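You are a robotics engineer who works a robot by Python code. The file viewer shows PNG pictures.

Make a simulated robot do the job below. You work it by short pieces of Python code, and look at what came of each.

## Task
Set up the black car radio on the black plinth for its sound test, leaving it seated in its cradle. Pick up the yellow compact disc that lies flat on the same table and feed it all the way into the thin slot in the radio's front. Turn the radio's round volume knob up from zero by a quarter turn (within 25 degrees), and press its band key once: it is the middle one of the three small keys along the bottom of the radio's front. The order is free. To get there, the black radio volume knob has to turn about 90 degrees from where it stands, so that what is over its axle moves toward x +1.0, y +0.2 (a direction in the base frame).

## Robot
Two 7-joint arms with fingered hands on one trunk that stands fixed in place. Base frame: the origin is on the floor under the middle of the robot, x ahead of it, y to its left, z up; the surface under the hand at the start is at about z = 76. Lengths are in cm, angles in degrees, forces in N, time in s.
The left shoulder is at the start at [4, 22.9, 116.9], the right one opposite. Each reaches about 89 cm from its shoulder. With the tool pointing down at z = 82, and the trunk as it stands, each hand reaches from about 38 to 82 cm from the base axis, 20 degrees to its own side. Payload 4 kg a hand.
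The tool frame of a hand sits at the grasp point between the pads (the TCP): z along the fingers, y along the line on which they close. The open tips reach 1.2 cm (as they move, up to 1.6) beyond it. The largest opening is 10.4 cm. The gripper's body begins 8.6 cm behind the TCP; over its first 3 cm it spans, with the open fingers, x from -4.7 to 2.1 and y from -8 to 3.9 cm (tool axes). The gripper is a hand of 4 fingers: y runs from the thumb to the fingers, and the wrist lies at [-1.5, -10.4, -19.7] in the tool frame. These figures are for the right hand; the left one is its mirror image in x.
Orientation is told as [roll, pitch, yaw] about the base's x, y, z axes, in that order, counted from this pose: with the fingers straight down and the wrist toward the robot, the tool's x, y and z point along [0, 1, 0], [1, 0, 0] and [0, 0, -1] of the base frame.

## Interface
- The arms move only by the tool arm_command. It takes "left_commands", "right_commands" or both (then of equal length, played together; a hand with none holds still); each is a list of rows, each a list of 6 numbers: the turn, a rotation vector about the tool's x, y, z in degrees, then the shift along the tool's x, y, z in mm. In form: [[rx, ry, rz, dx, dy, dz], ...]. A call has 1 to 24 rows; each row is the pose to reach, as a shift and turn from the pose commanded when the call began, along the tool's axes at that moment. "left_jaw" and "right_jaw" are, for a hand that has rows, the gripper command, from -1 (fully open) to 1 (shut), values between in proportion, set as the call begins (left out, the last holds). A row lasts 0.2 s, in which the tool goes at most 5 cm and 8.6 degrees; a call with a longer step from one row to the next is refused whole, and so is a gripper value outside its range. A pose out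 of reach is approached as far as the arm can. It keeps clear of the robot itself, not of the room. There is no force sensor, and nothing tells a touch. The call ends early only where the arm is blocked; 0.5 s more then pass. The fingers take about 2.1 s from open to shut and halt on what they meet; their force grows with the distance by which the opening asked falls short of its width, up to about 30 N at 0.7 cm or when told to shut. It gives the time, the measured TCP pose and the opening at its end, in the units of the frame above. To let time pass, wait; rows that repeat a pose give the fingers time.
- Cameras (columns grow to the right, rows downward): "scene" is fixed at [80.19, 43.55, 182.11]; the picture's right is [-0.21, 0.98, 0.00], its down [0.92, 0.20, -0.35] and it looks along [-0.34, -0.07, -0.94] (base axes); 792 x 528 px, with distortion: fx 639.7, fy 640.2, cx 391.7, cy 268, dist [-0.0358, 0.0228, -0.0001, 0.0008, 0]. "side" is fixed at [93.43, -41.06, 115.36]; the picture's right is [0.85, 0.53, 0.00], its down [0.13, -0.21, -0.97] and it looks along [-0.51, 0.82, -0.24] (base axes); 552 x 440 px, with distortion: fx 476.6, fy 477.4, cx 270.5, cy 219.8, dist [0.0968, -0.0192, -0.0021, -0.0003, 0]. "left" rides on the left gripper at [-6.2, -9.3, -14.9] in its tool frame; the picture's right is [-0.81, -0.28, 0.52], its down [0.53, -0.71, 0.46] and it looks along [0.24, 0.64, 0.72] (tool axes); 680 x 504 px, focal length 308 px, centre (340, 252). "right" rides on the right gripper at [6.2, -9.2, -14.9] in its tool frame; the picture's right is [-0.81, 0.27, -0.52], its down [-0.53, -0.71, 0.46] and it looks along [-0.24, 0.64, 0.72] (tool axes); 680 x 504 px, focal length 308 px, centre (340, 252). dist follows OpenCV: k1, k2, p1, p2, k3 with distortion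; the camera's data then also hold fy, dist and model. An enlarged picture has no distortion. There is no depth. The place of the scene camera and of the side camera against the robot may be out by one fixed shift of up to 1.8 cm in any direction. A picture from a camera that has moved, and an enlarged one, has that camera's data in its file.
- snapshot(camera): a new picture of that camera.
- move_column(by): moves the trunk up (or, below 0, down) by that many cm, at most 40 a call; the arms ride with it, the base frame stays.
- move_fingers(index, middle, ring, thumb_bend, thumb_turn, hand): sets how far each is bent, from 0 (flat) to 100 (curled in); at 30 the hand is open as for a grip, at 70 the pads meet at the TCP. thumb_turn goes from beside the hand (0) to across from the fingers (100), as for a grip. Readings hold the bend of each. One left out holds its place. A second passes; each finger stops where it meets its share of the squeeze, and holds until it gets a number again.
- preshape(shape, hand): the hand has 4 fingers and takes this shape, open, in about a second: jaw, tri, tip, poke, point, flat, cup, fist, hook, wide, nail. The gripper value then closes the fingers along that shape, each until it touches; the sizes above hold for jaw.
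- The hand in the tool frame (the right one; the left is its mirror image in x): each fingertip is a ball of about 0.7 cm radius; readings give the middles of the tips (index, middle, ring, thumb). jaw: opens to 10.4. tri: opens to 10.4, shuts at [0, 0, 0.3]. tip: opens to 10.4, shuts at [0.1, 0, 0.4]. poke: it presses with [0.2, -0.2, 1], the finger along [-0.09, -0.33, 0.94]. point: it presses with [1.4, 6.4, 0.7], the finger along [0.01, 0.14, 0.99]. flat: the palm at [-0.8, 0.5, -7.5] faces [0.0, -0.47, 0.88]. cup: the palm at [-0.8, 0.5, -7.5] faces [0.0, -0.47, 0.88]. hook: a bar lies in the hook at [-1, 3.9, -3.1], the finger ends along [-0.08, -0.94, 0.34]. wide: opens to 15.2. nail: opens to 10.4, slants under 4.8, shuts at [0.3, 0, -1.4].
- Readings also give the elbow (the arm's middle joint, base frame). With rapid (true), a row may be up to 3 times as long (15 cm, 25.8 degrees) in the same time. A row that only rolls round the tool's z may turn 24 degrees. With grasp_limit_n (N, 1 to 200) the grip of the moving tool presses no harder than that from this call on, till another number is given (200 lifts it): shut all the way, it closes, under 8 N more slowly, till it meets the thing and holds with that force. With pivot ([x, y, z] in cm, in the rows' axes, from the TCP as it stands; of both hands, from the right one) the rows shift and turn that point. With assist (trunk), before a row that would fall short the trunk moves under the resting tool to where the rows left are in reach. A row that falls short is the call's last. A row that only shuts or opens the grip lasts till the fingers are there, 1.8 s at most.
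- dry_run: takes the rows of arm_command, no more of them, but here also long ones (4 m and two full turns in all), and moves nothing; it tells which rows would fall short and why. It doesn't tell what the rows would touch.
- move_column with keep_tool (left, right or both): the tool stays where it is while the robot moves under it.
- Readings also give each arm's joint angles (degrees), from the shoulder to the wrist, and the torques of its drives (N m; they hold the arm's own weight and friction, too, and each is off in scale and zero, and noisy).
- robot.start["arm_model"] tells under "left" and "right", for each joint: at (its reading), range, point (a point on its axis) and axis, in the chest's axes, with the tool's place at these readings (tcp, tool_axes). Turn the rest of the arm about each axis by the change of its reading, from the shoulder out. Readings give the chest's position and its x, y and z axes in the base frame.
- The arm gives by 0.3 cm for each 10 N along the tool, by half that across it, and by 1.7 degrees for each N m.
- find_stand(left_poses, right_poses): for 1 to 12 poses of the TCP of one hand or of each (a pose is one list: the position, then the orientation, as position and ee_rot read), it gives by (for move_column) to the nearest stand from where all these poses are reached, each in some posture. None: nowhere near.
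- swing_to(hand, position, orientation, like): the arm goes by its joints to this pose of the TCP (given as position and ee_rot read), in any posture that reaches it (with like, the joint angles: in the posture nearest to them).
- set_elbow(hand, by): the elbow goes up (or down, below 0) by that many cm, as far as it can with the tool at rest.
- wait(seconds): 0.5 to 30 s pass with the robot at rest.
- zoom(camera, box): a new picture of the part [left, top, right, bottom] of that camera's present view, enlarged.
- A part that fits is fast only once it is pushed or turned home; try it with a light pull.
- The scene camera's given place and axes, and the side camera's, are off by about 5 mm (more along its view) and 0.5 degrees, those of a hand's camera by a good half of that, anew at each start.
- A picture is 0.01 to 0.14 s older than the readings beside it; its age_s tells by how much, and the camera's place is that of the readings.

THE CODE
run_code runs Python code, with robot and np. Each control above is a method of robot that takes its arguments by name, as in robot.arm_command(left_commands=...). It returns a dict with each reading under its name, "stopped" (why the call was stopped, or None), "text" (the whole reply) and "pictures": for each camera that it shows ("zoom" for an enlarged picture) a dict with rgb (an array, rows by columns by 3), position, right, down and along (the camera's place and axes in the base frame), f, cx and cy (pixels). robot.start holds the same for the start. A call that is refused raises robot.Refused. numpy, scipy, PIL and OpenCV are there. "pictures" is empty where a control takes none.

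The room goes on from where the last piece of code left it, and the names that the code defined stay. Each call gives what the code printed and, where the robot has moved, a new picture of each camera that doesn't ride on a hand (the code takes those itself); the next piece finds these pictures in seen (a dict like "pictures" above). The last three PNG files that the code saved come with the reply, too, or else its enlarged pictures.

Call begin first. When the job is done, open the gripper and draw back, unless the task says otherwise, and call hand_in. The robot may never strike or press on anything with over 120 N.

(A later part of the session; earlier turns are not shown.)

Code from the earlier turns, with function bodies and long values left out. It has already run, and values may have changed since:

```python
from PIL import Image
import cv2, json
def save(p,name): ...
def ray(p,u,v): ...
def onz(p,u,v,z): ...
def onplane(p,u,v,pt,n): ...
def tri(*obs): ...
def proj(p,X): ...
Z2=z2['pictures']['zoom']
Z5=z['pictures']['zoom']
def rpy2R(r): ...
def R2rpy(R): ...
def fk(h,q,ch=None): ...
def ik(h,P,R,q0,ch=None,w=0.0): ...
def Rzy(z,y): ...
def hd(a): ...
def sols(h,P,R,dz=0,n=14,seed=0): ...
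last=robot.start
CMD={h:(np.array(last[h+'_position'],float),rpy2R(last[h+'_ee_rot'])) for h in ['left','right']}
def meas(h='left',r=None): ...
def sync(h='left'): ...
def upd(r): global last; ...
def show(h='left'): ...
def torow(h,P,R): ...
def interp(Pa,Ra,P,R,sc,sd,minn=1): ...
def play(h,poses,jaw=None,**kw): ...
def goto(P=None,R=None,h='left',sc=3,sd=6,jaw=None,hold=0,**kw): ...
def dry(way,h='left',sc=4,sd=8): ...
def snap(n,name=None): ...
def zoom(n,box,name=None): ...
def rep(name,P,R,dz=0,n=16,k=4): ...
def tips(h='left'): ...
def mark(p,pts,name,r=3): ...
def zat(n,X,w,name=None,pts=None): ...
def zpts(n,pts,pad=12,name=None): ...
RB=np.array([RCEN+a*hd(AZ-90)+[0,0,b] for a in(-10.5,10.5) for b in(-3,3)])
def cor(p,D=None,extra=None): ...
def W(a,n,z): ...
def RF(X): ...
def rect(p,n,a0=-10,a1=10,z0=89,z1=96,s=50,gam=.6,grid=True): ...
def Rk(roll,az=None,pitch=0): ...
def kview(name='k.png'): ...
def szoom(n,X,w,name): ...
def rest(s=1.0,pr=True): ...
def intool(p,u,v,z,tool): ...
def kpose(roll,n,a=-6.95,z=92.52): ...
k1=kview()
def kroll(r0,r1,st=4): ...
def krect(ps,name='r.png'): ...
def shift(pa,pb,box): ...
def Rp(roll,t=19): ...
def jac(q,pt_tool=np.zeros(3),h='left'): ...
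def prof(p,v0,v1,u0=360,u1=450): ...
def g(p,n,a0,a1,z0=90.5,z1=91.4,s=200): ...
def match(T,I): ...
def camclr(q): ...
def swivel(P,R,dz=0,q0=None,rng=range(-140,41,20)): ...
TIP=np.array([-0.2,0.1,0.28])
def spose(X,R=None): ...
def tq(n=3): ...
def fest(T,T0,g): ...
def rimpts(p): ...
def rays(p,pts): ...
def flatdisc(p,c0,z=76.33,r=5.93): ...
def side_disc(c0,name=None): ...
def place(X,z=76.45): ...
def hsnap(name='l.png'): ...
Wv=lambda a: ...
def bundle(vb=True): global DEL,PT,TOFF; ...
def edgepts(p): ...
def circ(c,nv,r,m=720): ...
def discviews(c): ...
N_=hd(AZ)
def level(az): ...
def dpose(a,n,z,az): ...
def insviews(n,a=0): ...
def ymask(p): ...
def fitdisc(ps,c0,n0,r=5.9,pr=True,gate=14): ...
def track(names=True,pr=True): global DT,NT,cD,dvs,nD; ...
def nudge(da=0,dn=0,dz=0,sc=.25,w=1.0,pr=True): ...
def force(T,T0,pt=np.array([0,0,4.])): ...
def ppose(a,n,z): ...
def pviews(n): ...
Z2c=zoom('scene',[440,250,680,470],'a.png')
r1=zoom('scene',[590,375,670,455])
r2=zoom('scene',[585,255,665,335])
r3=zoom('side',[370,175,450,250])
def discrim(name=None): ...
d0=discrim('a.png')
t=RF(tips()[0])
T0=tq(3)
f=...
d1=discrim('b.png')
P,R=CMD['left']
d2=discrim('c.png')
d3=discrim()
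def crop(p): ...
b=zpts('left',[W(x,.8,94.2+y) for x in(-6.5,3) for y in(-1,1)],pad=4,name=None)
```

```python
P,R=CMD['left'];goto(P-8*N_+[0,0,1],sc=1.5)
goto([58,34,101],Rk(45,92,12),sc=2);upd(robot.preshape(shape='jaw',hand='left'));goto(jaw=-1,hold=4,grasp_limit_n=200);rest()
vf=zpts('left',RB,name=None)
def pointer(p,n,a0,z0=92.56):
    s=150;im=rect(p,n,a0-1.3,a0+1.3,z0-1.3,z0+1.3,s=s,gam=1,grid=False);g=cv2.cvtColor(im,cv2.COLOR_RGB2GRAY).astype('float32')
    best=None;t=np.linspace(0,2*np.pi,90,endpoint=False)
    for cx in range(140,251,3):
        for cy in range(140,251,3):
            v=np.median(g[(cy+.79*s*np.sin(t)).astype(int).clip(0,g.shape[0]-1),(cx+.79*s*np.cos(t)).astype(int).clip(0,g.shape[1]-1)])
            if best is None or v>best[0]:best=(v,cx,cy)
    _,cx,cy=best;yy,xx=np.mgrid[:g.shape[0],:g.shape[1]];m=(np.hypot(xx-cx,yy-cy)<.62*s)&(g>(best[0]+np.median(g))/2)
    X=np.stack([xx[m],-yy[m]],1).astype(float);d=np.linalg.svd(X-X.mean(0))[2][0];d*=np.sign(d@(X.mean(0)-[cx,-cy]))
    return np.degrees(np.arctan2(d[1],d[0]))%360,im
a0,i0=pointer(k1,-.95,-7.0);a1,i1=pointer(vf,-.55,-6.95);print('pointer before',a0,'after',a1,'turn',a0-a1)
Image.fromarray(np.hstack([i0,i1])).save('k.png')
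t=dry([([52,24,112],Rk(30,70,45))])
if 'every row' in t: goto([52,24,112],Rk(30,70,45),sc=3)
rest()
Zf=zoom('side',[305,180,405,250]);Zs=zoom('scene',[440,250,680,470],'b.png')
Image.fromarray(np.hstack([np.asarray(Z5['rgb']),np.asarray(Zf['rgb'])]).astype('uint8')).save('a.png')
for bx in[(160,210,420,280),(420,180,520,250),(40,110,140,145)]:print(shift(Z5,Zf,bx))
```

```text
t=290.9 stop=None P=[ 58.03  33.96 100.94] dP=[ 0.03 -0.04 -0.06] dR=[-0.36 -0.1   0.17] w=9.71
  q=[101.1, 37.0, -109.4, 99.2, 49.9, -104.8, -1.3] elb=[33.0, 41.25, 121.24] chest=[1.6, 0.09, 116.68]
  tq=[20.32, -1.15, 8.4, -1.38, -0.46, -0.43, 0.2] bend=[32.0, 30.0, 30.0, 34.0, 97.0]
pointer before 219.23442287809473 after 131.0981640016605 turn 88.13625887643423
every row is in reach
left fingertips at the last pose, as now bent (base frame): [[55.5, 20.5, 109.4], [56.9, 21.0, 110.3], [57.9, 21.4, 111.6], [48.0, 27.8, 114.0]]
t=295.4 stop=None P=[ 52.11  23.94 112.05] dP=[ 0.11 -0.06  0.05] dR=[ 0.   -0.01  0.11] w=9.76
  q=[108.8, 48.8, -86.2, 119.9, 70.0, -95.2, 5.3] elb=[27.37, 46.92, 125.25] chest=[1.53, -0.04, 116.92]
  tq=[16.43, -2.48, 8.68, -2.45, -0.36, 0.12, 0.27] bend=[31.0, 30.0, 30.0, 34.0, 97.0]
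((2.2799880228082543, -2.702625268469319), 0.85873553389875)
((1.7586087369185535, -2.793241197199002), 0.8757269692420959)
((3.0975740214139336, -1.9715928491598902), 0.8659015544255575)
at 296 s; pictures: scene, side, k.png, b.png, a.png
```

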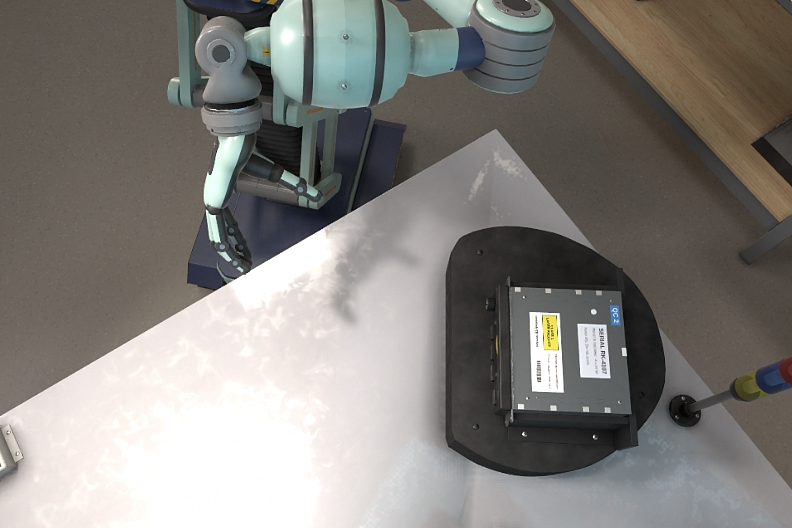

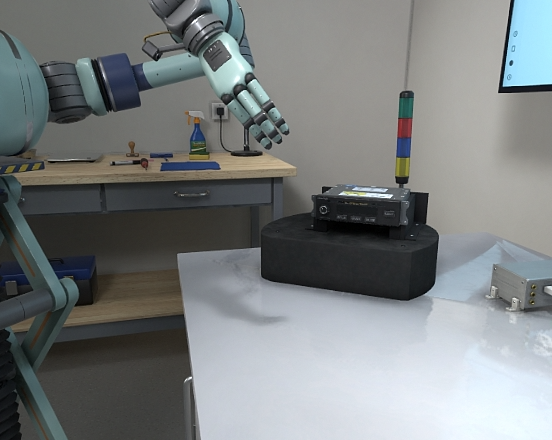

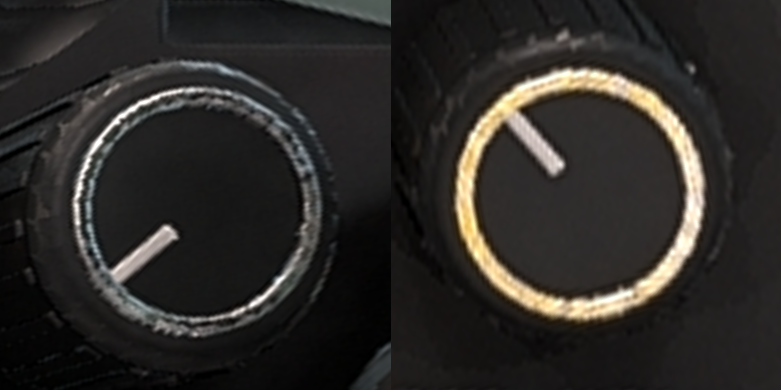

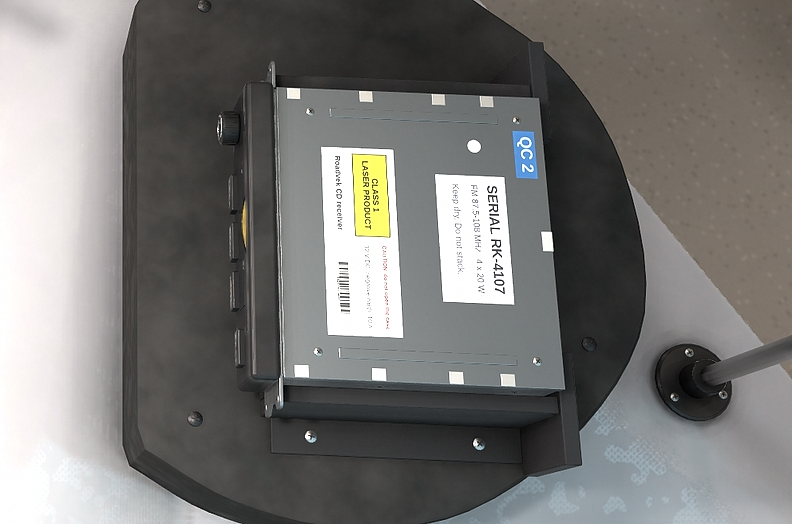

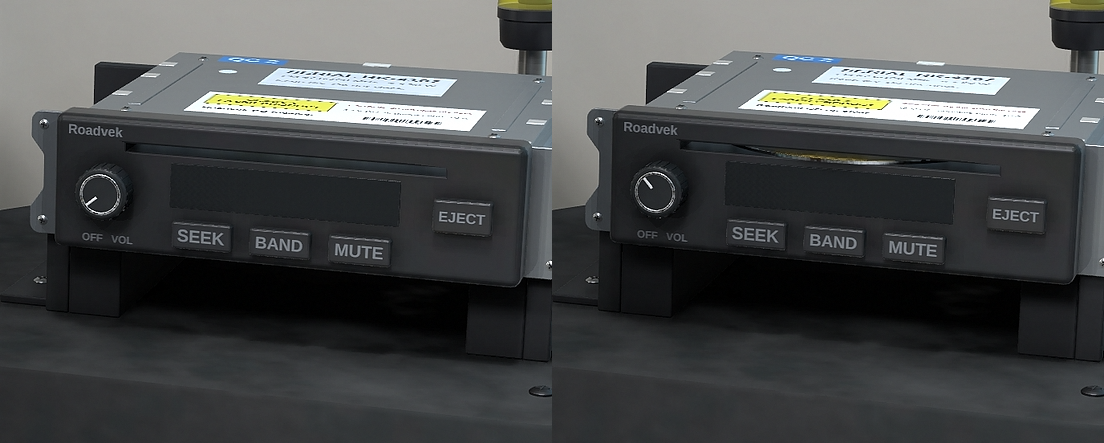

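Request:
hand_in()

```text
Handed in.
```

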